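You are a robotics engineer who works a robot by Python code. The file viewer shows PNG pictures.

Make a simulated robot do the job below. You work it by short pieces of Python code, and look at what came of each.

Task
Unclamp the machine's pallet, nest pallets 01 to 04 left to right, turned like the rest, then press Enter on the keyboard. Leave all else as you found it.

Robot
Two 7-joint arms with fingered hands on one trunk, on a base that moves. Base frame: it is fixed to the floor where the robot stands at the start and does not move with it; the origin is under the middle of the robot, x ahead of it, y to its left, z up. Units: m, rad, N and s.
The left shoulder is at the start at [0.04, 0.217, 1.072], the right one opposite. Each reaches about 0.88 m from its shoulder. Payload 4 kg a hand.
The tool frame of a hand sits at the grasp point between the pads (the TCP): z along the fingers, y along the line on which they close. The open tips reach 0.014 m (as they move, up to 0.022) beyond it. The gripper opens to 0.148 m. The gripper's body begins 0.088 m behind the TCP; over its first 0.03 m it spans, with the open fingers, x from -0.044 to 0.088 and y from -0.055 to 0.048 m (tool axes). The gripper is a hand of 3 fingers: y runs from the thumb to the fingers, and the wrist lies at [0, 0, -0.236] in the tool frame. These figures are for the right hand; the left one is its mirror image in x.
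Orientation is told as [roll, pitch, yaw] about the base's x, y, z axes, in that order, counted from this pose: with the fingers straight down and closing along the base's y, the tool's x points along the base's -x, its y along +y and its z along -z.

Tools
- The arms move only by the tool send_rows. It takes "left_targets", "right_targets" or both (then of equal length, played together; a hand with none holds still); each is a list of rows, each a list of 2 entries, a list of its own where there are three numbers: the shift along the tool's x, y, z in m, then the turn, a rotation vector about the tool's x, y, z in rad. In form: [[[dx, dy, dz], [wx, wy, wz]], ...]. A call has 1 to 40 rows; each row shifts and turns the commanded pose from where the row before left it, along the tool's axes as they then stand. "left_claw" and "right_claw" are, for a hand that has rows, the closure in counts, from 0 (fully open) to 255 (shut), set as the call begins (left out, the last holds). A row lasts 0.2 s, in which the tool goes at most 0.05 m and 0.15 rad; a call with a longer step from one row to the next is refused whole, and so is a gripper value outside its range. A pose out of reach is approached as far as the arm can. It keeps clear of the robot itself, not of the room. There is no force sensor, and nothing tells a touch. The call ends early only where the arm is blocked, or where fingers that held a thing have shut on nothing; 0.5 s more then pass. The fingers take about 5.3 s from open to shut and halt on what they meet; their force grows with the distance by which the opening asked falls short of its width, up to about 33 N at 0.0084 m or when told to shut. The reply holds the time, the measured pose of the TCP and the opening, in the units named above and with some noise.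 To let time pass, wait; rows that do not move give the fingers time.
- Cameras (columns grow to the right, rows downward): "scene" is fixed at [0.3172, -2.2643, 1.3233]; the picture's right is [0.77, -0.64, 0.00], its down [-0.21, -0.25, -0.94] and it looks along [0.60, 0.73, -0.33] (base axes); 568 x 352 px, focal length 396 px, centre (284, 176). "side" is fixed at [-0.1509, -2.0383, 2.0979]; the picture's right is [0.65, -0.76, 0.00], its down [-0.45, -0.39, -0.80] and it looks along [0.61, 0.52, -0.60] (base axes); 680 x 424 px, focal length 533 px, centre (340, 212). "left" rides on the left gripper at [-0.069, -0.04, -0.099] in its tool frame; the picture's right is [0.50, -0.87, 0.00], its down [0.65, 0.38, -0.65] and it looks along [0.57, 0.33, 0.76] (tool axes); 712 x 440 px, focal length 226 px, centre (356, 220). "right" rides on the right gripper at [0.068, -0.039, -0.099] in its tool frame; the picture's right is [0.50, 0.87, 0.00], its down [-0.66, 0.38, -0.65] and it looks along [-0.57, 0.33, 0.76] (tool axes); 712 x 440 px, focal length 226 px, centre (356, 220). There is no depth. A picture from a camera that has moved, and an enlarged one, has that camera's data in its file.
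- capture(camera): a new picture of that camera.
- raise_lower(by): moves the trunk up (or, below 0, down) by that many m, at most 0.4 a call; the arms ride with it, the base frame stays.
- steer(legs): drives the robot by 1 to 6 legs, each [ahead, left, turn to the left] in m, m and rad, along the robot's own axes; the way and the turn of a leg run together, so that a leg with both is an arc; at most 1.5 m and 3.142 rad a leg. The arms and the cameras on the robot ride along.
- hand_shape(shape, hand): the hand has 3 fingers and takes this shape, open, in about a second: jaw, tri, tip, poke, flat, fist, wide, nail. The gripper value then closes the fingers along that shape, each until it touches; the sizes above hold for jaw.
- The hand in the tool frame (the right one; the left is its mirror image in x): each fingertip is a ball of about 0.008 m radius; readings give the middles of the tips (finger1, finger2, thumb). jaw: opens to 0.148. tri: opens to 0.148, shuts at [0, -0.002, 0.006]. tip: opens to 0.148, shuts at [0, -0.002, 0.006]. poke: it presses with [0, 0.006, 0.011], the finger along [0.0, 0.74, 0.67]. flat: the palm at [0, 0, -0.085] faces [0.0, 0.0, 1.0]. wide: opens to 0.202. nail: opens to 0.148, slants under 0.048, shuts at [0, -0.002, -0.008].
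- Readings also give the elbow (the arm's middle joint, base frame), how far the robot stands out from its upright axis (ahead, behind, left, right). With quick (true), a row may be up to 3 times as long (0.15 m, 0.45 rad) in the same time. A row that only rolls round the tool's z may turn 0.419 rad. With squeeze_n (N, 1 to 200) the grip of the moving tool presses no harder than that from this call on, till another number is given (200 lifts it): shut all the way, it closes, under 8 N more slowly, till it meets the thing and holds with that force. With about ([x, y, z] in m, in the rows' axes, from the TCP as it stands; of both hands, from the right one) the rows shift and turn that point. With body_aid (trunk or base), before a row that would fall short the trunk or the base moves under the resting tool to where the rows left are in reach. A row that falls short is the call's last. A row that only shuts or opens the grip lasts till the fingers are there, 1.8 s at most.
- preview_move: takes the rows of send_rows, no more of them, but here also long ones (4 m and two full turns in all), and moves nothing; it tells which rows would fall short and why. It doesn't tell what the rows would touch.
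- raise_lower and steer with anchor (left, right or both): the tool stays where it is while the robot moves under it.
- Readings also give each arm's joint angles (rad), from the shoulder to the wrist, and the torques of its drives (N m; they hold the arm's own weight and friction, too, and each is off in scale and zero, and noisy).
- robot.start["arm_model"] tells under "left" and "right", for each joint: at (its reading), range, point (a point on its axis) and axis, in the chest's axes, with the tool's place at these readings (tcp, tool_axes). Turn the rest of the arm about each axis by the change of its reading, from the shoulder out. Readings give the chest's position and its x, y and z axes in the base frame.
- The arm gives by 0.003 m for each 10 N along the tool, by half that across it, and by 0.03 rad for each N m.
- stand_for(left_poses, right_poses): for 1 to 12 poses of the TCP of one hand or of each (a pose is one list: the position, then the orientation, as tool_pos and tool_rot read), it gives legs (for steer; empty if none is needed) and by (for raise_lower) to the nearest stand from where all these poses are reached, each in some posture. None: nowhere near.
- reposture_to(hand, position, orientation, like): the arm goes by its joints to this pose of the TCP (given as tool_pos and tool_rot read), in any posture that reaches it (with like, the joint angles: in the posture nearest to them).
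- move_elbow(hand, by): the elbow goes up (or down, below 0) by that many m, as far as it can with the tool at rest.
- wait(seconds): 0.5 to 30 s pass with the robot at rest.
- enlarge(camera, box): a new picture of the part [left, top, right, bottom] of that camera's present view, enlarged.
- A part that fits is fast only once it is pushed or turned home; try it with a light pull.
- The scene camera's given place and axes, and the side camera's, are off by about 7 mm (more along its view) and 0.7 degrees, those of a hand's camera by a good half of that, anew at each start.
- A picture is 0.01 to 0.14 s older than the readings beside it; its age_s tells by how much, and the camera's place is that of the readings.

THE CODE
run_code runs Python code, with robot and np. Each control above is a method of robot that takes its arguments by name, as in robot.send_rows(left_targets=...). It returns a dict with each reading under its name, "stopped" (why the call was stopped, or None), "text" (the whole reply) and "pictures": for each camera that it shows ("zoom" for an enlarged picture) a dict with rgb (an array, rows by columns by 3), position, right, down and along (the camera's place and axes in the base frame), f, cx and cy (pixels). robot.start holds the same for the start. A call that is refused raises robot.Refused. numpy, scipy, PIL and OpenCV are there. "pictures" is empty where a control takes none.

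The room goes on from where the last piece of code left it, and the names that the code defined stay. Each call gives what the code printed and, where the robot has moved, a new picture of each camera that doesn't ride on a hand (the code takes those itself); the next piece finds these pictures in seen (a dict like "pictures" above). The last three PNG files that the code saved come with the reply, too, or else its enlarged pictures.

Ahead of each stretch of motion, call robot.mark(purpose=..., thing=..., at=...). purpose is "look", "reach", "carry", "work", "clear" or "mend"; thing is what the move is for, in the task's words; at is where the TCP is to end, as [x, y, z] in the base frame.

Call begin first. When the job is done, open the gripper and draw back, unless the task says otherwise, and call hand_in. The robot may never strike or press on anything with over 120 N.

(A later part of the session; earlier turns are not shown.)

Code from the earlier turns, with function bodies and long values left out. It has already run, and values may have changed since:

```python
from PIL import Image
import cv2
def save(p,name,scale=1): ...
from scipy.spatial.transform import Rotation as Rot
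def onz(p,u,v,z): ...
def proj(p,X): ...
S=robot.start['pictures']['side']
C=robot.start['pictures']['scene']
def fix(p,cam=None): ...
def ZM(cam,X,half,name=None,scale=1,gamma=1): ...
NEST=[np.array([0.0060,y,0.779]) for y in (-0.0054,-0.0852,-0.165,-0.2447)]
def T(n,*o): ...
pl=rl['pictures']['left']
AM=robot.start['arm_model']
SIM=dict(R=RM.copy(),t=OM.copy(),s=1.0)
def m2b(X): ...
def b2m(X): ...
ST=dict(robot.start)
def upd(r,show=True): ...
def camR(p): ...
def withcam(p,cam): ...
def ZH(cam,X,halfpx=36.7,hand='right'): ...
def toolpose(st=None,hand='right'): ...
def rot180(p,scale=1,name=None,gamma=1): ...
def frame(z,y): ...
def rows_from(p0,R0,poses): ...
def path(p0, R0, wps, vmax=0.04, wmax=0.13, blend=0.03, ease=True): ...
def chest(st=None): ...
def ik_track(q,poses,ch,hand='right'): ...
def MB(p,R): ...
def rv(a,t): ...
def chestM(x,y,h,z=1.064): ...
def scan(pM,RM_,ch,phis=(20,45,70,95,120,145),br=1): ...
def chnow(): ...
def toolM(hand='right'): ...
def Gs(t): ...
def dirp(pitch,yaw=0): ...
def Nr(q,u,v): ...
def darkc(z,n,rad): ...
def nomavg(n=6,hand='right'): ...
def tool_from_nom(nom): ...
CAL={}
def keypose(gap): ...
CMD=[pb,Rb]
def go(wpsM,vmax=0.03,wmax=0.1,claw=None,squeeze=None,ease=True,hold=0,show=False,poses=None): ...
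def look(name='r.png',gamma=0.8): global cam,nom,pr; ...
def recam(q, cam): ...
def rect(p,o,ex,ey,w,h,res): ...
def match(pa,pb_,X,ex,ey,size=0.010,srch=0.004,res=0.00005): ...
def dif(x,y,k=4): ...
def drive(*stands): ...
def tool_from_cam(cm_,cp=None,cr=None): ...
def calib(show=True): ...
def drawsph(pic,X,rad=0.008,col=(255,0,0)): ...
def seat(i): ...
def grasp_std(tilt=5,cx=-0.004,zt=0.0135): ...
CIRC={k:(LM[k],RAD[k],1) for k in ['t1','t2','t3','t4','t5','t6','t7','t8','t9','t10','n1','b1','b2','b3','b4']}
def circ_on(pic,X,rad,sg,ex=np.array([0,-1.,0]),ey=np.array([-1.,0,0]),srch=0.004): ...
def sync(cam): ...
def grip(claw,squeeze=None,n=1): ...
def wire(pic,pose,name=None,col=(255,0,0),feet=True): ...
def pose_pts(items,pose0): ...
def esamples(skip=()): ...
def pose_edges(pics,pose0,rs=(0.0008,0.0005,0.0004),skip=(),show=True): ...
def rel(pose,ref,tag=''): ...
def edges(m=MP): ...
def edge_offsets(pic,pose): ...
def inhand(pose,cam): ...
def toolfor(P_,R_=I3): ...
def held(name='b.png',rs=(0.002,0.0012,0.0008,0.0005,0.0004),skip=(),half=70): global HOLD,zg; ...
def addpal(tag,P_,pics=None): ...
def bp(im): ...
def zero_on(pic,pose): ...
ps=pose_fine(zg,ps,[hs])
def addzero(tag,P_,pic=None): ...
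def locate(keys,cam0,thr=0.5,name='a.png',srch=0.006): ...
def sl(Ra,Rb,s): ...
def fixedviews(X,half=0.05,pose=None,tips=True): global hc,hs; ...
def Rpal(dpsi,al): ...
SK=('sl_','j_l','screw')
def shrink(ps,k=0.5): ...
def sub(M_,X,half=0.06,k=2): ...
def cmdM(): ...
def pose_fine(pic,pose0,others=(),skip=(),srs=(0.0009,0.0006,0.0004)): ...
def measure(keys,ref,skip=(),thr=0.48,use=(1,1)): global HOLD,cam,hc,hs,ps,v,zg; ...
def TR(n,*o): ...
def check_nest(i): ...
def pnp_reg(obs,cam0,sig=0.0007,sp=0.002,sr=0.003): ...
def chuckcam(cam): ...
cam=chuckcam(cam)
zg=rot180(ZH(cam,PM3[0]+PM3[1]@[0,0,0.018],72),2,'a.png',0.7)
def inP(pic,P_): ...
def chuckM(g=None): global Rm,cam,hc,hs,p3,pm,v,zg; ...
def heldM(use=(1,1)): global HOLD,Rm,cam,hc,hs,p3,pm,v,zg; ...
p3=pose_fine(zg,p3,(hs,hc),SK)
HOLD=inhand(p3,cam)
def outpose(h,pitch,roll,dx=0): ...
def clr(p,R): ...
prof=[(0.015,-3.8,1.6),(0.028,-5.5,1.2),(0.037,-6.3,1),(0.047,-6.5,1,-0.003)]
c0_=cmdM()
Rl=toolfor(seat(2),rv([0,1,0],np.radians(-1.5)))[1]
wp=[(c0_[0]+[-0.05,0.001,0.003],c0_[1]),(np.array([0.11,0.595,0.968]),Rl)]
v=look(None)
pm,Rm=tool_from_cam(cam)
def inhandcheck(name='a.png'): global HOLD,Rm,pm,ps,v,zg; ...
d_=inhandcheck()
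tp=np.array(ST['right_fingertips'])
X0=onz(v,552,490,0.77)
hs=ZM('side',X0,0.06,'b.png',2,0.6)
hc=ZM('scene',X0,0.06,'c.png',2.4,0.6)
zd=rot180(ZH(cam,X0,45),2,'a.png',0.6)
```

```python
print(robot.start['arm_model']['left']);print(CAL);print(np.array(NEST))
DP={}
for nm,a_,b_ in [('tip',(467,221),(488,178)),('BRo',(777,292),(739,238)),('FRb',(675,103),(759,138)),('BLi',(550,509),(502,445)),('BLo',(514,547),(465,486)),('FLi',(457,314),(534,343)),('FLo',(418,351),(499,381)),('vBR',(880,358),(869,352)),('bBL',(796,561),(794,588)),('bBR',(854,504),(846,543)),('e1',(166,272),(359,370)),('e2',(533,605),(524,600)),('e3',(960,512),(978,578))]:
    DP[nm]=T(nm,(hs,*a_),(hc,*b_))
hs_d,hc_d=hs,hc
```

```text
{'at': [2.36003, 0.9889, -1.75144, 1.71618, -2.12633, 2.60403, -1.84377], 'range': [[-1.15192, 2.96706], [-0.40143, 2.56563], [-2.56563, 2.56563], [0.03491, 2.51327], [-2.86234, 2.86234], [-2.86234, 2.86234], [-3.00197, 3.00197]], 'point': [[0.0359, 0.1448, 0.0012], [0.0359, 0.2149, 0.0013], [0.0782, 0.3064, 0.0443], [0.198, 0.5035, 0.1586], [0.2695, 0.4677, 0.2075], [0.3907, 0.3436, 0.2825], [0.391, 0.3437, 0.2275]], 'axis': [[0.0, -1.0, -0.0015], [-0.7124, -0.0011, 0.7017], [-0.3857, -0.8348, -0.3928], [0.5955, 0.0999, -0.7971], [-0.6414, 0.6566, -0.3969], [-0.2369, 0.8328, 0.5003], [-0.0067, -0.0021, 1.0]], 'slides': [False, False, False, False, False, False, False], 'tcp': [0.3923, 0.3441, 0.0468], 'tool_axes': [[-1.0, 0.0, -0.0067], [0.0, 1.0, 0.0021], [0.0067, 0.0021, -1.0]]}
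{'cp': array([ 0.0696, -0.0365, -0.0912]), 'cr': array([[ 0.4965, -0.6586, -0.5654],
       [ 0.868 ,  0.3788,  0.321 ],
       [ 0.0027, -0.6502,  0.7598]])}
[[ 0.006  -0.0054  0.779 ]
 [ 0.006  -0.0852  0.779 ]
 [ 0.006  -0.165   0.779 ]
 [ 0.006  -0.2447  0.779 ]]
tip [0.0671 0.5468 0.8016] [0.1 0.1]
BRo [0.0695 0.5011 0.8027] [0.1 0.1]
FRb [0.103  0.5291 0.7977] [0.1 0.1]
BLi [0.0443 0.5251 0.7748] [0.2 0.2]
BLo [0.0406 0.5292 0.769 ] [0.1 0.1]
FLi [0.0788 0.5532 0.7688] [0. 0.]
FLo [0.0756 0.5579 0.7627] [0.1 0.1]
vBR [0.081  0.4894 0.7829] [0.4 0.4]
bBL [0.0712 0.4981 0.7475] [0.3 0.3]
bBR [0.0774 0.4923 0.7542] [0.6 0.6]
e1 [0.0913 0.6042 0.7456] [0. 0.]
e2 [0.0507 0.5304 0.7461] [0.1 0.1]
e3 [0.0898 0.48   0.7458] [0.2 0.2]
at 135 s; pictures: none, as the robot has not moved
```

```python
MODP={'tip':[0,0,-26],'BRo':[25.2,-25.2,0],'FRb':[-17.6,-25.2,0],'BLi':[25.2,17.6,0],'BLo':[25.2,25.2,0],'FLi':[-17.6,17.6,0],'FLo':[-17.6,25.2,0],'vBR':[26.6,-27,26.3],'bBL':[21,6,43.5],'bBR':[21,-6,43.5]}
Pm=np.array(list(MODP.values()))/1000;Pw=np.array([DP[k] for k in MODP])
Rk=Rot.align_vectors(Pw-Pw.mean(0),Pm-Pm.mean(0))[0].as_matrix();PD=(Pw.mean(0)-Rk@Pm.mean(0),Rk);print(PD);print(((Pw-PD[0])@Rk*1000).round(1))
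def boxe(lo,hi):
    c_=np.array([[x,y,z] for x in (lo[0],hi[0]) for y in (lo[1],hi[1]) for z in (lo[2],hi[2])])/1000
    return [(c_[i],c_[j]) for i in range(8) for j in range(i) if bin(i^j).count('1')==1]
BOX=[([-26.5,-26.5,9],[26.5,26.5,20.8]),([1.2,-27.2,20.8],[26.6,27.2,26.3]),([6.9,-6,26.3],[21,6,43.5])]+[([min(sx*17.6,sx*25.4),min(sy*17.6,sy*25.4),0],[max(sx*17.6,sx*25.4),max(sy*17.6,sy*25.4),9]) for sx in(-1,1) for sy in (-1,1)]
RINGS=[(9,8.7),(-9,8.7),(-15,6),(-21,8.5),(-26,5)]
def wire3(pic,pose,name=None,col=(255,0,0)):
    im=np.ascontiguousarray(pic['rgb'].copy())
    def ln(P_,c_=col): cv2.polylines(im,[((proj(pic,pose[0]+np.array(P_)@pose[1].T)-.5)*16).astype(np.int32)],False,c_,1,cv2.LINE_AA,4)
    for b in BOX:
        for e in boxe(*b): ln(e)
    t=np.linspace(0,2*np.pi,24)
    for z,r_ in RINGS: ln(np.stack([r_*np.cos(t),r_*np.sin(t),z+0*t],1)/1000,(0,255,0))
    q=dict(pic,rgb=im)
    if name: save(q,name)
    return q
wire3(hs_d,PD,'b.png');wire3(hc_d,PD,'c.png');wire3(zd,PD,'a.png')
```

```text
(array([0.0752, 0.5325, 0.7823]), array([[-0.7544, -0.5577,  0.3463],
       [-0.6453,  0.5335, -0.5468],
       [ 0.1202, -0.6359, -0.7623]]))
[[ -0.8  -0.1 -25.4]
 [ 27.  -26.6  -0.3]
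 [-17.  -27.1  -0.3]
 [ 27.1  18.1  -1. ]
 [ 26.6  26.   -0.1]
 [-17.7  17.6   0.2]
 [-19.1  25.8   1.2]
 [ 23.5 -26.6  25.1]
 [ 21.    6.   43.9]
 [ 20.9  -4.9  44.1]]
at 135 s; pictures: b.png, c.png, a.png
```

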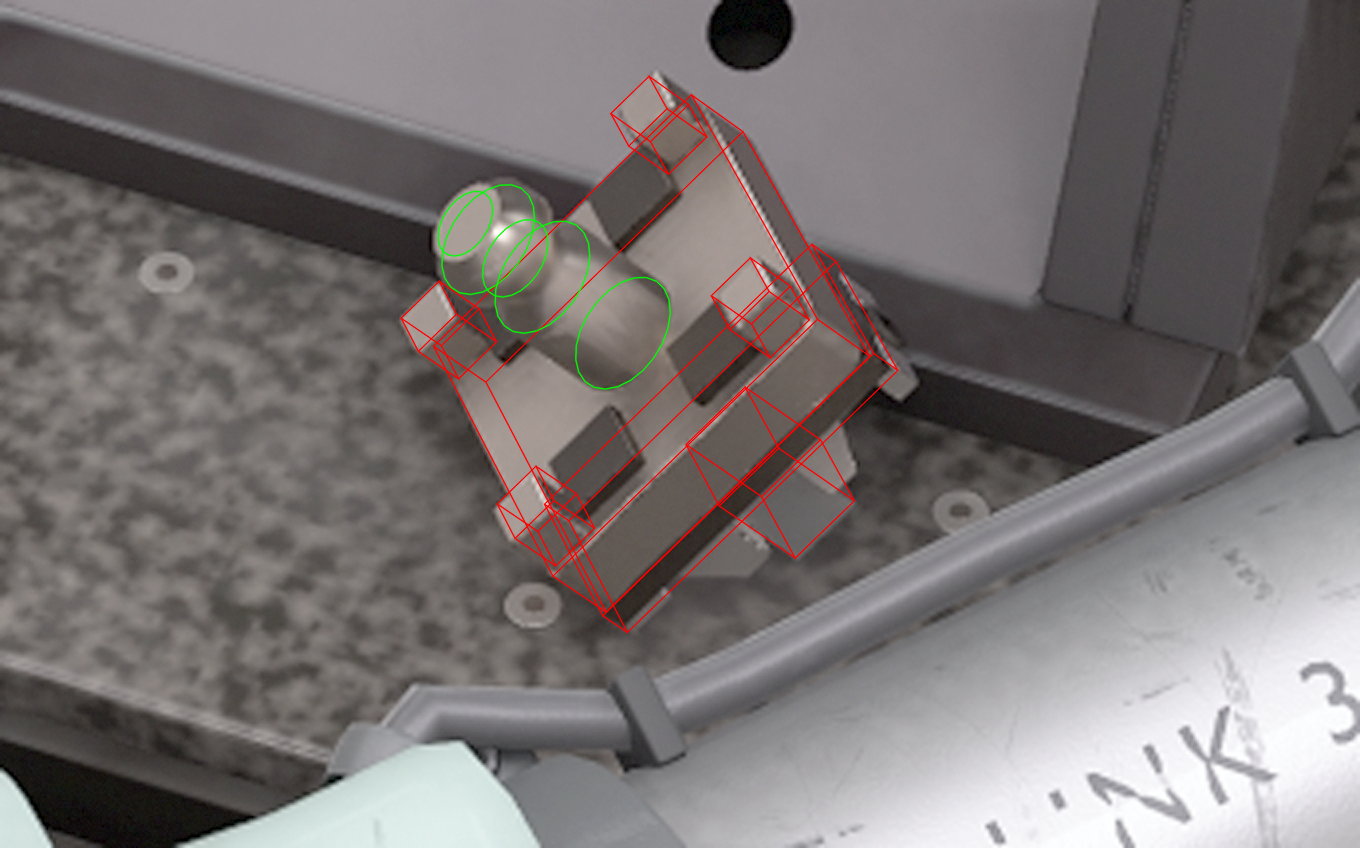

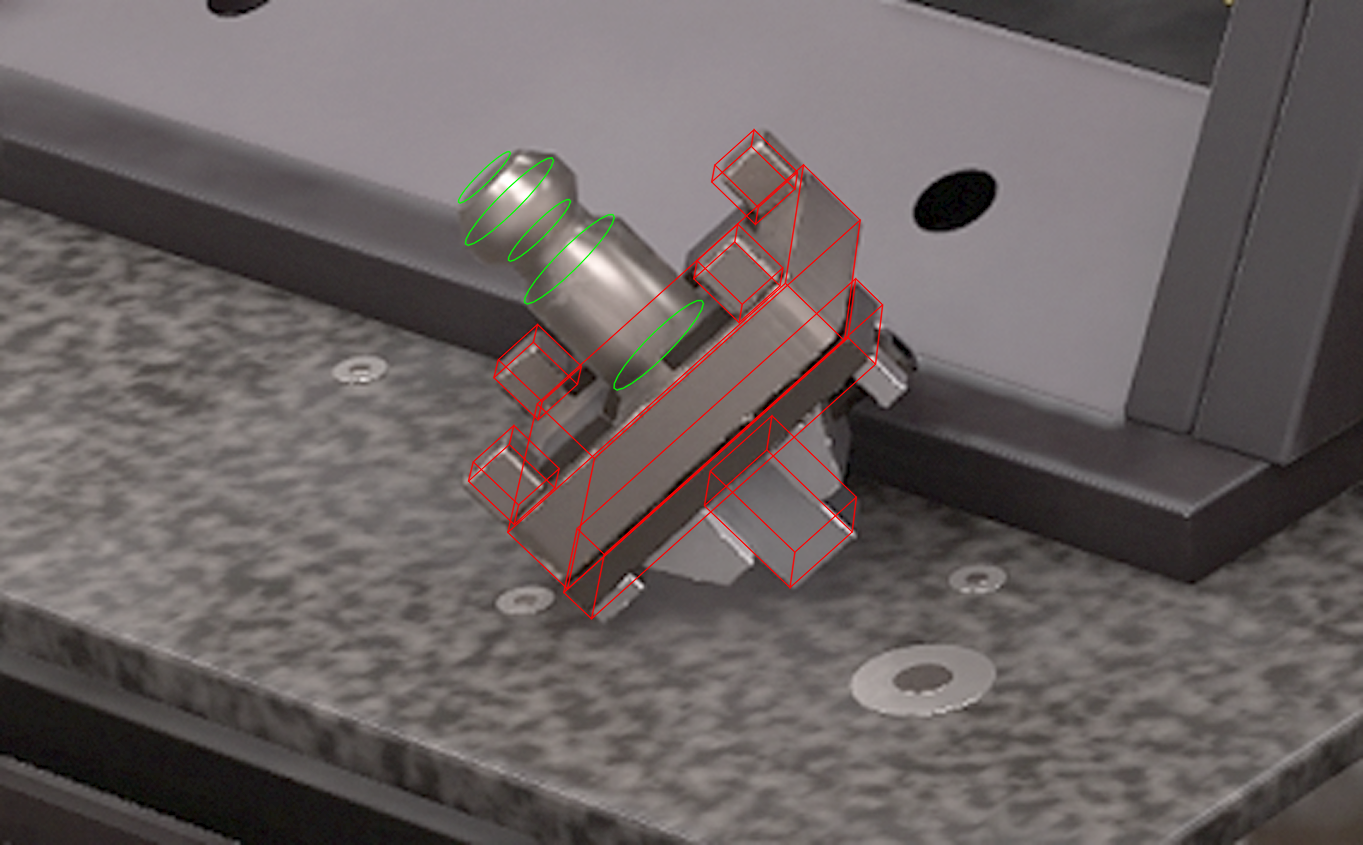

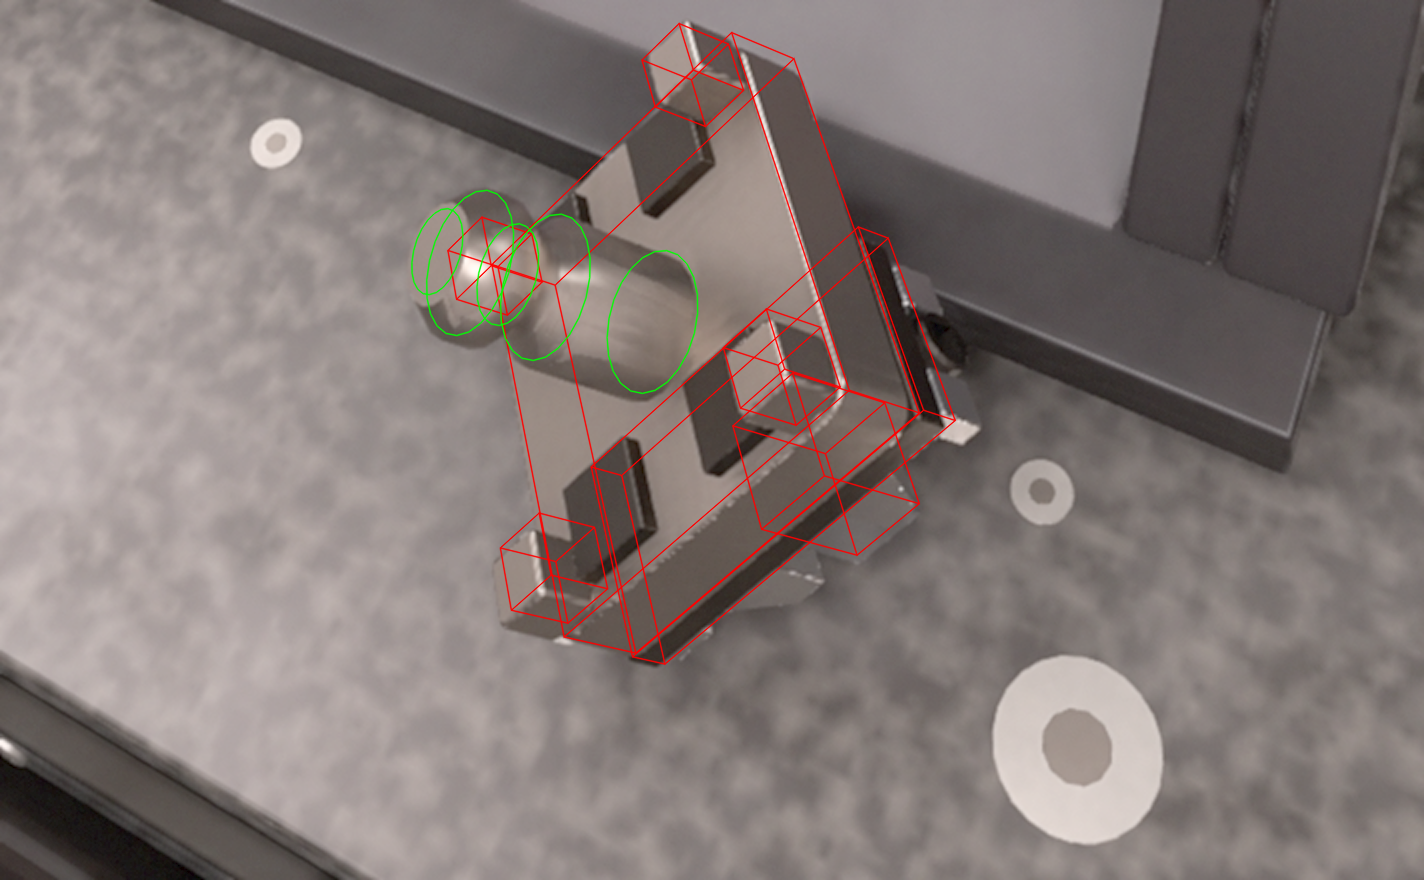

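```python
BOX=BOX[:3]+[([min(sx*18.5,sx*26.2),min(sy*18.5,sy*26.2),0],[max(sx*18.5,sx*26.2),max(sy*18.5,sy*26.2),9]) for sx in(-1,1) for sy in (-1,1)]
RINGS=[(9,8.7),(-8,8.7),(-12.5,6.3),(-16.5,8.7),(-22.5,8.7),(-25.7,5)]
print({k:CIRC[k][0].round(3).tolist() for k in CIRC if k[0] in 'hbt'});print(fix(S)['position'],fix(C)['position'])
def chB(x,y,h): return MB(*chestM(x,y,h,chnow()[0][2]))
STAND=(-0.53,0.24,0);chS=chB(*STAND);ch0=chest()
def ride(P_): return chS[0]+chS[1]@ch0[1].T@(P_[0]-ch0[0]),chS[1]@ch0[1].T@P_[1]
L0=ride(toolpose(hand='left'));R0_=ride(toolpose());print(b2m(L0[0]),b2m(R0_[0]))
limL=np.array(AM['left']['range']);limR=np.array(AM['right']['range'])
def toolL(P_,psi,zc=-0.006): return P_[0]+P_[1]@[0,0,zc-0.006],P_[1]@rv([0,0,1],np.radians(psi))
def swingtwist(Ra,Rb,sgn=0):
    ax=np.cross(Ra[:,2],Rb[:,2]);an=np.arctan2(np.linalg.norm(ax),Ra[:,2]@Rb[:,2]);ax=ax/(np.linalg.norm(ax)+1e-12)
    D=(rv(ax,an)@Ra).T@Rb;tw=np.arctan2(D[1,0],D[0,0])
    if sgn and np.sign(tw)!=sgn: tw+=sgn*2*np.pi
    return (lambda s,u=None:rv(ax,an*s)@Ra@rv([0,0,1],tw*(s if u is None else u))),an,tw
PH=(np.array([0.035,0.21,1.01]),rv([1,0,0],np.radians(40)))
for psi in range(-180,180,30):
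    TL=toolL(PD,psi);pre=(TL[0]-0.05*TL[1][:,2],TL[1])
    p1=path(*L0,[MB(*pre),MB(*TL)],0.05,0.2,ease=False);o1=ik_track(ST['left_joint angles'],p1,chS,'left')
    e1=max(o[1] for o in o1);a1=np.degrees(Rot.from_matrix(L0[1].T@MB(*TL)[1]).magnitude())
    print(psi,'turn',round(a1),'err',round(e1,2),o1[-1][0].round(2),o1[-1][2].round(2),'cam',(TL[0]+TL[1]@[-0.069,-0.04,-0.099]).round(3))
    if e1>0.1: continue
    TH=toolL(PH,psi)
    for sg in (1,-1):
        f_,an,tw=swingtwist(TL[1],TH[1],sg)
        p2=[MB(TL[0]+[0,0,0.05]+(TH[0]-TL[0]-[0,0,0.05])*s,f_(s)) for s in np.linspace(0,1,16)]
        o2=ik_track(o1[-1][0],p2,chS,'left');print('      ',round(np.degrees(an)),round(np.degrees(tw)),'err',round(max(o[1] for o in o2),2),'margin',round(min(np.minimum(o[0]-limL[:,0],limL[:,1]-o[0]).min() for o in o2),2),o2[-1][0].round(2),o2[-1][2].round(2))
```

```text
{'t1': [0.015, 0.067, 0.746], 't2': [0.247, 0.067, 0.746], 't3': [0.319, 0.067, 0.746], 't4': [0.319, -0.351, 0.746], 't5': [0.247, -0.352, 0.746], 't6': [0.101, 0.137, 0.746], 't7': [0.056, 0.137, 0.746], 't8': [0.015, -0.352, 0.746], 't9': [0.061, 0.263, 0.746], 't10': [0.106, 0.263, 0.746], 'b1': [0.24, 0.241, 0.813], 'b2': [0.24, 0.162, 0.813], 'b3': [0.162, 0.241, 0.813], 'b4': [0.162, 0.162, 0.813], 'h5': [0.1, -0.005, 0.821], 'h6': [0.1, -0.085, 0.821], 'h7': [0.1, -0.165, 0.821], 'h8': [0.1, -0.245, 0.822], 'h2old': [0.02, -0.165, 0.821], 'h9': [0.18, -0.006, 0.821], 'h10': [0.18, -0.085, 0.821], 'h4': [0.02, -0.245, 0.822], 'h1': [0.02, -0.006, 0.822], 'h2': [0.02, -0.085, 0.822]}
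[-1.0844  0.0804  2.0989] [-0.7064 -0.2802  1.3226]
[-0.1356  0.5852  1.1123] [-0.0457 -0.0505  0.9736]
-180 turn 139 err 8.6 [ 1.96  0.88 -2.57  1.78 -1.66  0.15 -3.  ] [-0.26  0.73  1.14] cam [-0.038  0.57   0.85 ]
-150 turn 167 err 9.91 [ 1.9   0.88 -2.57  1.75 -2.15  0.02 -3.  ] [-0.25  0.73  1.12] cam [-0.032  0.604  0.828]
-120 turn 164 err 0.0 [ 0.97  0.91 -0.87  1.39 -1.89  1.37  1.15] [-0.28  0.73  0.95] cam [-0.008  0.636  0.816]
       103 191 err 0.77 margin 0.0 [ 0.66 -0.25  0.17  1.11 -1.56  1.74 -3.  ] [-0.25  0.37  0.8 ]
       103 -169 err 0.0 margin 0.0 [ 0.74  0.08 -0.53  1.05 -0.69  1.45  3.  ] [-0.23  0.47  0.82]
-90 turn 136 err 0.0 [ 1.04  0.94 -1.01  1.39 -1.78  1.28  0.65] [-0.28  0.74  0.96] cam [0.028 0.656 0.818]
       103 191 err 7.63 margin 0.0 [ 0.53 -0.23  0.11  1.52 -1.57  1.42 -3.  ] [-0.29  0.37  0.78]
       103 -169 err 0.0 margin 0.53 [ 0.77  0.12 -0.64  1.05 -0.55  1.43  2.41] [-0.22  0.48  0.82]
-60 turn 109 err 0.0 [ 1.1   0.96 -1.11  1.39 -1.71  1.22  0.13] [-0.28  0.74  0.98] cam [0.067 0.659 0.833]
       103 191 err 14.14 margin 0.0 [ 0.48 -0.05 -0.13  1.84 -1.57  0.92 -3.  ] [-0.3   0.43  0.76]
       103 -169 err 0.0 margin 0.57 [ 0.81  0.17 -0.77  1.05 -0.42  1.42  1.81] [-0.21  0.5   0.83]
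-30 turn 82 err 0.0 [ 1.15  0.98 -1.19  1.39 -1.65  1.18 -0.39] [-0.28  0.74  0.98] cam [0.097 0.645 0.857]
       103 191 err 15.17 margin 0.0 [ 0.96  0.27 -1.18  1.05 -2.29 -1.48 -1.26] [-0.19  0.53  0.87]
       103 -169 err 0.0 margin 0.6 [ 0.84  0.2  -0.86  1.05 -0.32  1.43  1.23] [-0.21  0.51  0.84]
0 turn 58 err 0.0 [ 1.18  0.98 -1.26  1.39 -1.61  1.14 -0.91] [-0.28  0.74  0.99] cam [0.111 0.616 0.884]
       103 191 err 13.18 margin 0.0 [ 0.95  0.27 -1.15  1.05 -2.32 -1.48 -1.77] [-0.19  0.53  0.87]
       103 -169 err 0.0 margin 0.62 [ 0.86  0.22 -0.93  1.05 -0.25  1.43  0.66] [-0.21  0.51  0.85]
30 turn 42 err 0.0 [ 1.21  0.99 -1.31  1.39 -1.58  1.12 -1.43] [-0.28  0.75  1.  ] cam [0.105 0.582 0.906]
       103 191 err 11.71 margin 0.0 [ 0.94  0.26 -1.14  1.05 -2.33 -1.47 -2.29] [-0.19  0.52  0.87]
       103 -169 err 0.0 margin 0.63 [ 0.88  0.23 -0.97  1.05 -0.2   1.44  0.11] [-0.2   0.51  0.85]
60 turn 43 err 0.0 [ 1.24  0.99 -1.35  1.39 -1.55  1.09 -1.95] [-0.28  0.75  1.  ] cam [0.081 0.551 0.918]
       103 191 err 10.67 margin 0.0 [ 0.95  0.27 -1.16  1.05 -2.3  -1.48 -2.82] [-0.19  0.53  0.87]
       103 -169 err 0.0 margin 0.64 [ 0.9   0.24 -1.02  1.05 -0.16  1.45 -0.44] [-0.2   0.52  0.85]
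90 turn 61 err 0.0 [ 1.26  0.99 -1.39  1.39 -1.52  1.07 -2.48] [-0.28  0.75  1.01] cam [0.045 0.531 0.916]
       103 191 err 9.92 margin 0.0 [ 0.79  0.11 -0.63  0.99 -2.86 -1.5  -3.  ] [-0.22  0.48  0.83]
       103 -169 err 0.0 margin 0.56 [ 0.91  0.25 -1.06  1.05 -0.12  1.45 -0.99] [-0.2   0.52  0.86]
120 turn 85 err 0.32 [ 1.22  0.99 -1.33  1.39 -1.56  1.11 -3.  ] [-0.28  0.75  1.  ] cam [0.007 0.527 0.9  ]
150 turn 112 err 5.88 [ 1.6   1.03 -1.93  1.66 -1.57  0.67 -3.  ] [-0.28  0.75  1.07] cam [-0.024  0.542  0.876]
at 135 s; pictures: none, as the robot has not moved
```

```python
TL=toolL(PD,60)
robot.mark(purpose='mend',thing='pallet 03, fallen on the machine stage',at=m2b(TL[0]).tolist())
r=drive((-0.54,0.55,4),(-0.54,0.24,0))
CMD[:]=toolpose()
CMDL=list(toolpose(hand='left'))
def fixed2(pose,half=0.06,name='c.png',extra=None,off=[0,0,0]):
    global hs,hc
    hs=ZM('side',pose[0]+off,half,None,1.6,0.6);hc=ZM('scene',pose[0]+off,half,None,1.6*424/352,0.6);o=[]
    for q in (hs,hc):
        w_=wire3(q,pose)
        if extra is not None:
            for t_ in extra: drawsph(w_,t_,0.008,(255,255,0))
        o.append(w_['rgb'][:676,170:920])
    Image.fromarray(np.hstack(o)).save(name)
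fixed2(PD)
def lookL(name='l.png',gamma=0.8):
    global pl,camL
    pl=robot.capture(camera='left')['pictures']['left'];camL=(b2m(np.array(pl['position'])),SIM['R'].T@camR(pl))
    return rot180(withcam(pl,camL),1.5,name,gamma)
vl=lookL()
```

```text
t: 139.3
left_tool_pos: [0.5753, -1.2593, 1.1158]
left_tool_rot: [0.0, -0.005, 0.33]
left_finger_gap: 0.1479
left_shape: jaw
left_fingertips: [[-0.0703, 0.0406, 0.0062], [0.0715, 0.0408, 0.0055], [-0.0001, -0.0823, 0.0063]]
left_joint angles: [2.368, 0.988, -1.747, 1.723, -2.124, 2.608, -1.841]
left_joint torques: [11.31, -6.19, 7.8, -2.39, -0.01, -0.07, 0.11]
left_elbow: [0.3369, -1.1731, 1.2279]
right_tool_pos: [0.8658, -1.8311, 0.9763]
right_tool_rot: [0.192, -0.02, 0.12]
right_finger_gap: 0.0005
right_shape: jaw
right_fingertips: [[0.0059, 0.0024, 0.0058], [-0.0072, 0.0027, 0.006], [-0.0002, -0.0094, 0.0049]]
right_joint angles: [1.552, 0.93, -1.073, 1.742, 2.62, -2.375, 0.389]
right_joint torques: [14.71, -0.03, 5.43, 0.16, 0.15, 0.1, 0.04]
right_elbow: [0.733, -2.0911, 1.0799]
trunk travel left (down, up): [-0.241, 0.265]
robot x, y, heading: [0.3123, -1.7176, 0.329]
stands out: [0.536, 0.276, 0.578, 0.571]
chest position: [0.3135, -1.7143, 1.0712]
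chest axes: [[0.9454, 0.3259, -0.0039], [-0.3259, 0.9454, -0.0004], [0.0035, 0.0017, 1.0]]
base M [-0.5358  0.2387  0.7938] tool-cmd [-2.7996  3.4547 -0.9   ] [-0.0032  0.0016  0.0029]
at 139 s; pictures: scene, side, c.png, l.png
```

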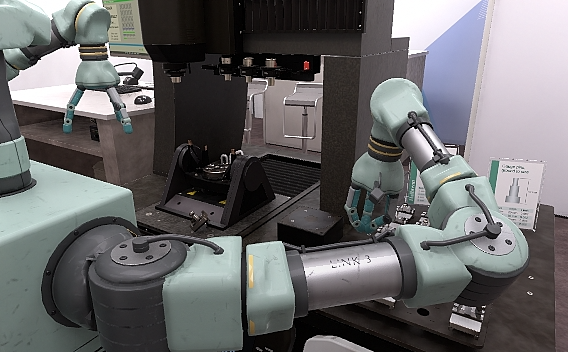

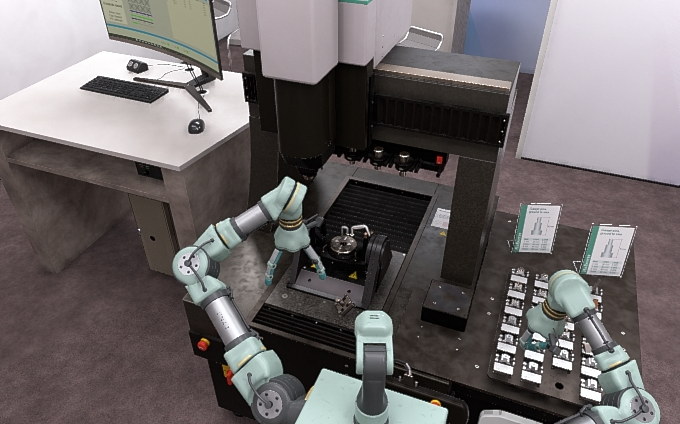

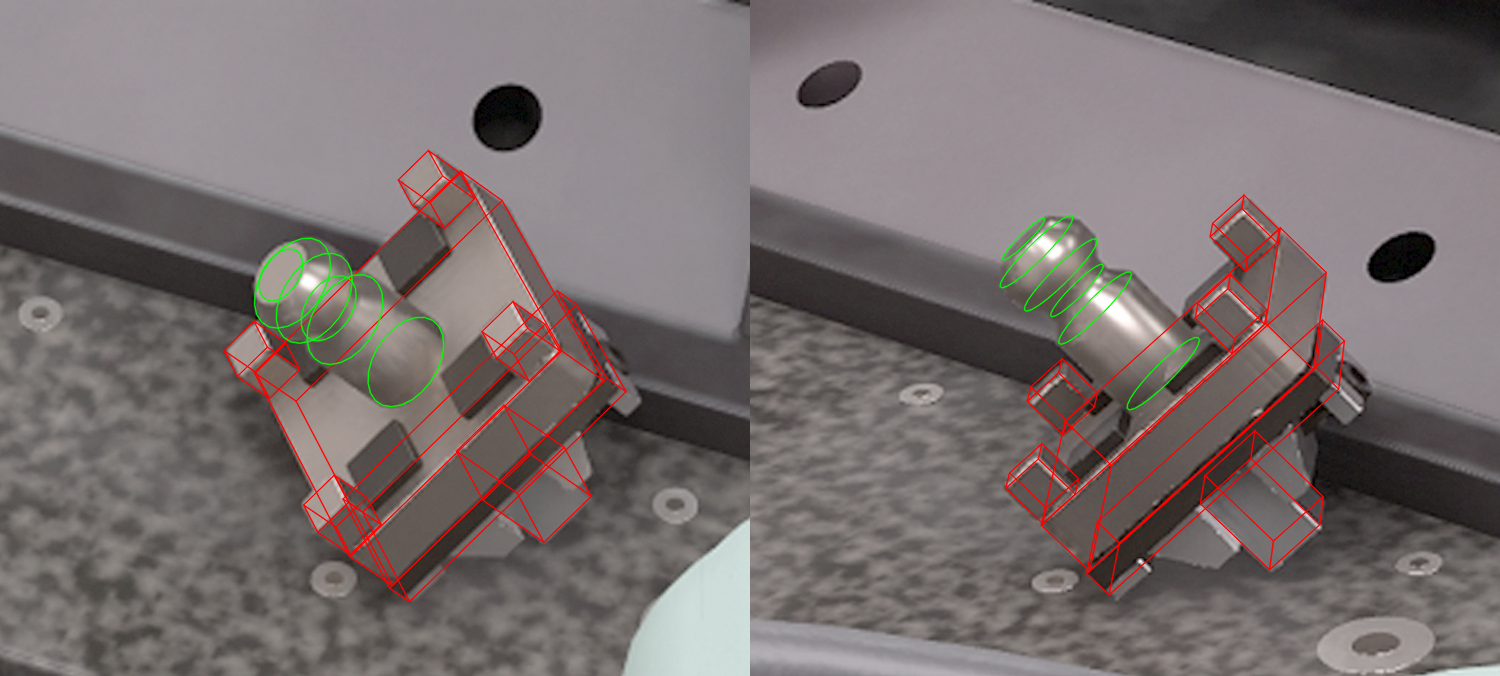

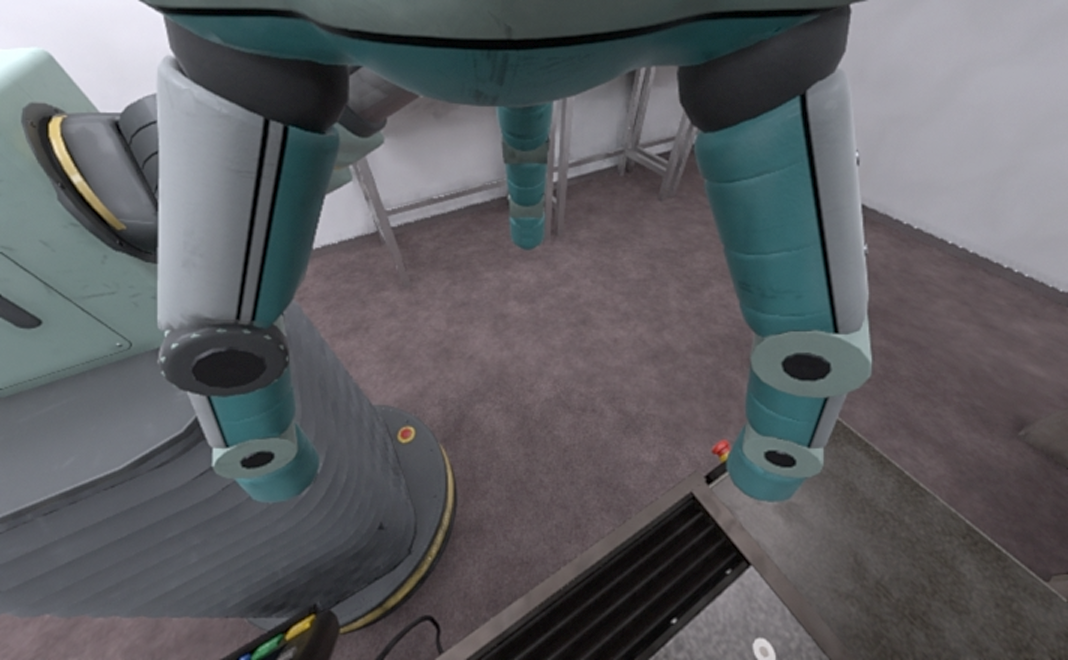

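```python
def go2(L=None,R=None,lclaw=None,rclaw=None,squeeze=None,preview=False):
    n=max(len(L or []),len(R or []));kw={}
    if L: L=L+[L[-1]]*(n-len(L));kw['left_targets']=rows_from(*CMDL,L)
    if R: R=R+[R[-1]]*(n-len(R));kw['right_targets']=rows_from(*CMD,R)
    if preview: print(n,robot.preview_move(**kw)['text']);return
    assert n<=40
    if lclaw is not None: kw['left_claw']=int(lclaw)
    if rclaw is not None: kw['right_claw']=int(rclaw)
    if squeeze is not None: kw['squeeze_n']=squeeze
    r=upd(robot.send_rows(**kw),False);print('rows',n,'t',r['t'],'stopped',r['stopped'])
    for hand,P_,C_ in (('left',L,CMDL),('right',R,CMD)):
        if P_:
            p,R_=toolpose(hand=hand)
            print(' ',hand,'err mm',((p-P_[-1][0])@SIM['R']*1000).round(1),Rot.from_matrix(SIM['R'].T@R_@P_[-1][1].T@SIM['R']).as_rotvec().round(4),'q',r[hand+'_joint angles'],'tips',r[hand+'_fingertips'],'tq',r[hand+'_joint torques'],'elbow',b2m(r[hand+'_elbow']))
            C_[:]=P_[-1] if not r['stopped'] else (p,R_)
    if r['stopped']: print(r['text'])
    return r
def pathM(C_,wps,vmax,wmax): return path(C_[0],C_[1],[MB(w[0],w[1])+tuple(w[2:]) for w in wps],vmax,wmax)
def leftM():
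    p,R=toolpose(hand='left');return b2m(p),SIM['R'].T@R
def cmdLM(): return b2m(CMDL[0]),SIM['R'].T@CMDL[1]
TL=toolL(PD,60,-0.0065)
pL=pathM(CMDL,[(TL[0]-0.085*TL[1][:,2],TL[1]),(TL[0]-0.042*TL[1][:,2],TL[1],0.014)],0.024,0.1)
go2(L=pL+[MB(*TL)],preview=True)
r=go2(L=pL,lclaw=198)
def tipsL(P_=None):
    p,R=leftM() if P_ is None else P_;return p+np.array(ST['left_fingertips'])@R.T
fixed2(PD,0.06,extra=tipsL(),off=[-0.005,0.01,0.015])
vl=lookL();zl=rot180(ZH(camL,PD[0]-0.015*PD[1][:,2],80,'left'),2,None,0.7);w_=wire3(zl,PD)
for t_ in tipsL(): drawsph(w_,t_,0.008,(255,255,0))
save(w_,'a.png')
```

```text
19 every row is in reach
left fingertips at the last pose, as now bent (base frame): [[0.854, -1.195, 0.812], [0.732, -1.216, 0.743], [0.782, -1.317, 0.829]]
rows 18 t 144.1 stopped None
  left err mm [-0.7 -1.6  1. ] [-0.0016  0.0009  0.0005] q [1.319, 1.065, -1.377, 1.454, -1.524, 1.152, -1.96] tips [[-0.021, 0.0114, 0.006], [0.0208, 0.0122, 0.0072], [0.0003, -0.0234, 0.0058]] tq [14.81, 1.61, 10.0, 1.41, 0.24, -0.16, 0.18] elbow [-0.3012  0.7657  1.02  ]
at 144 s; pictures: scene, side, c.png, l.png, a.png
```

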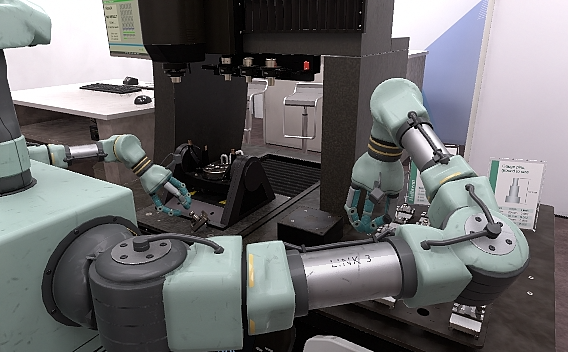

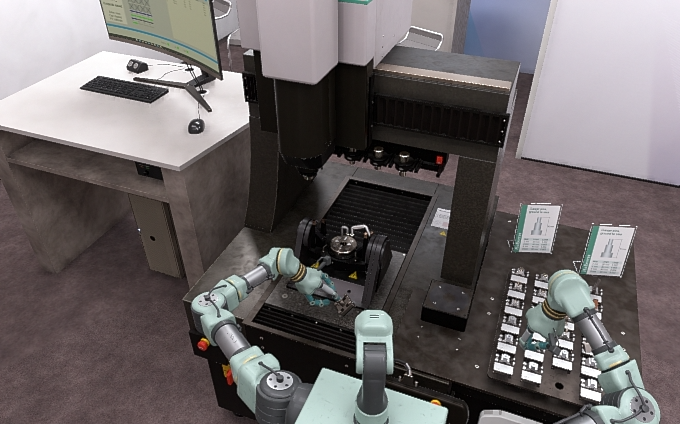

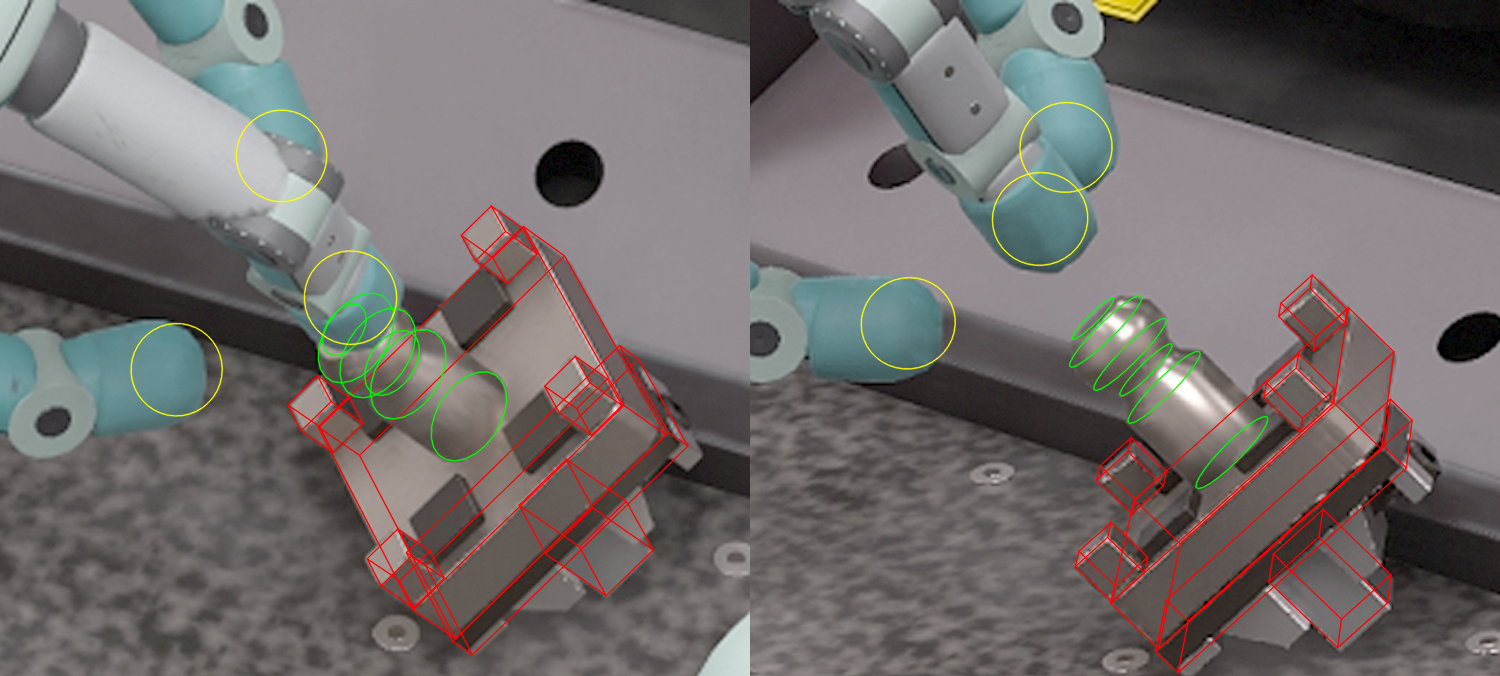

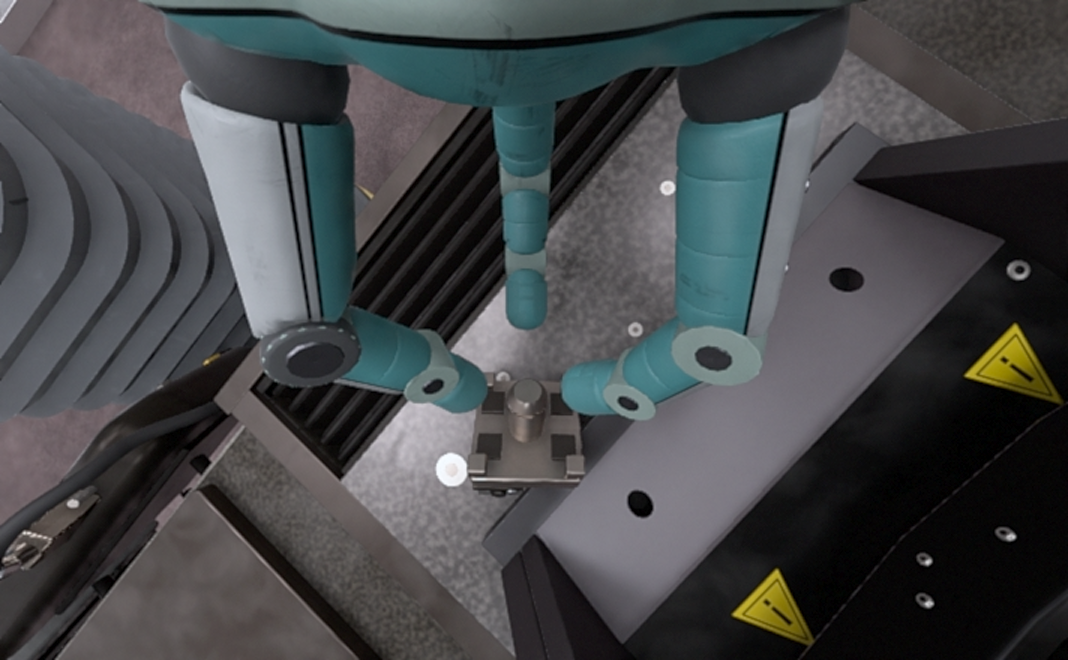

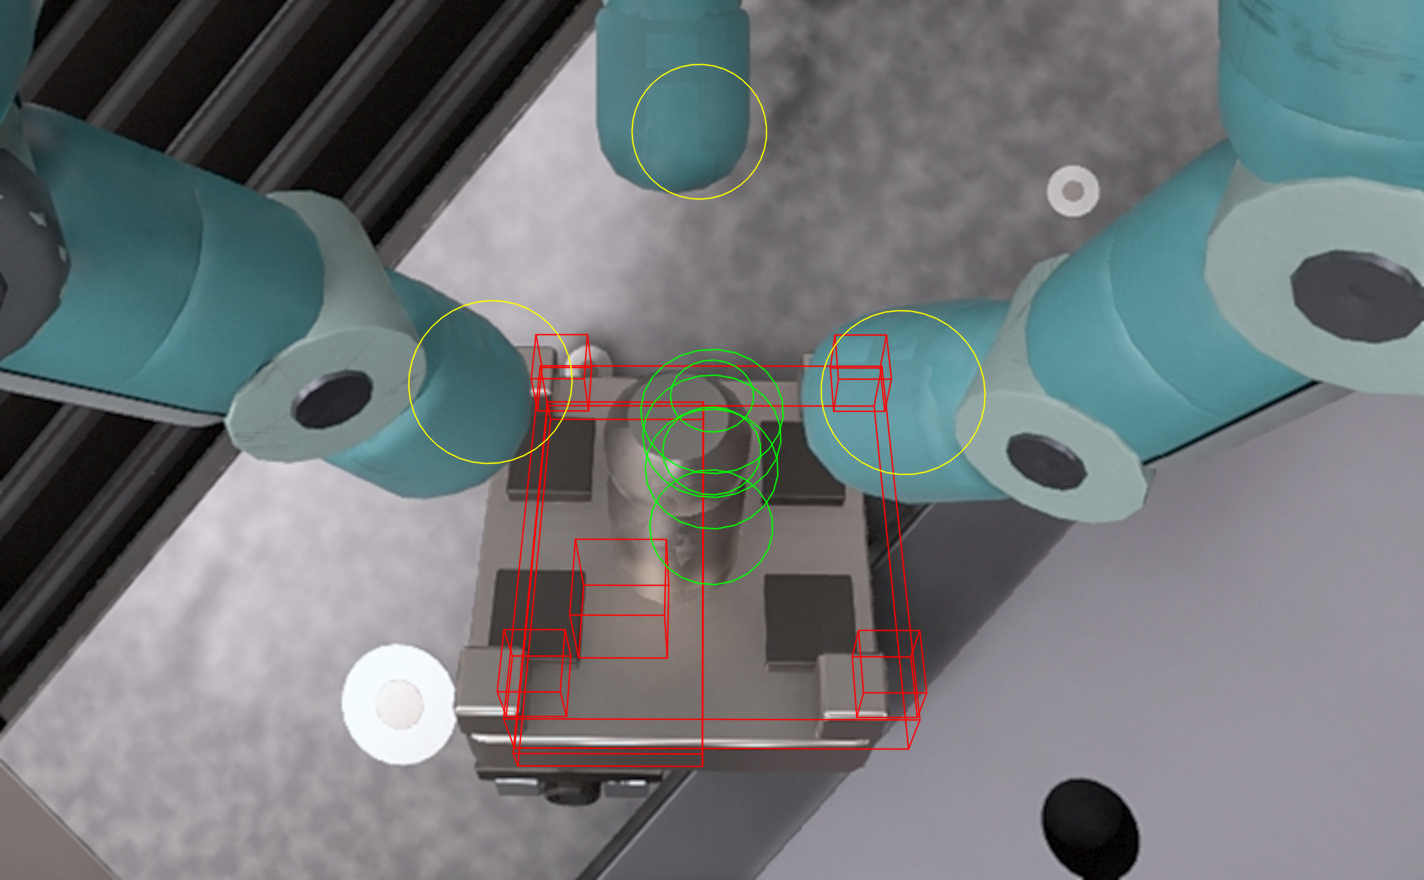

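```python
dL=PD[1]@[0.0005,0,0]
t_=toolL(PD,60,-0.012)
r=go2(L=pathM(CMDL,[(t_[0]+dL,t_[1])],0.008,0.1),lclaw=207)
fixed2(PD,0.045,extra=tipsL(cmdLM()),off=[-0.002,0.004,0.006])
vl=lookL(None);zl=rot180(ZH(camL,PD[0]-0.008*PD[1][:,2],80,'left'),2,'b.png',0.7);w_=wire3(zl,PD)
for t_ in tipsL(): drawsph(w_,t_,0.008,(255,255,0))
save(w_,'a.png')
```

```text
rows 7 t 145.8 stopped None
  left err mm [-1.1 -0.7  1.5] [-0.0023  0.002   0.002 ] q [1.276, 1.007, -1.381, 1.424, -1.536, 1.091, -1.934] tips [[-0.0184, 0.0112, 0.0061], [0.0188, 0.0106, 0.0056], [0.0002, -0.0217, 0.0056]] tq [14.48, 0.65, 10.01, 0.66, 0.36, -0.28, 0.18] elbow [-0.2851  0.7552  1.0085]
at 146 s; pictures: scene, side, c.png, b.png, a.png
```

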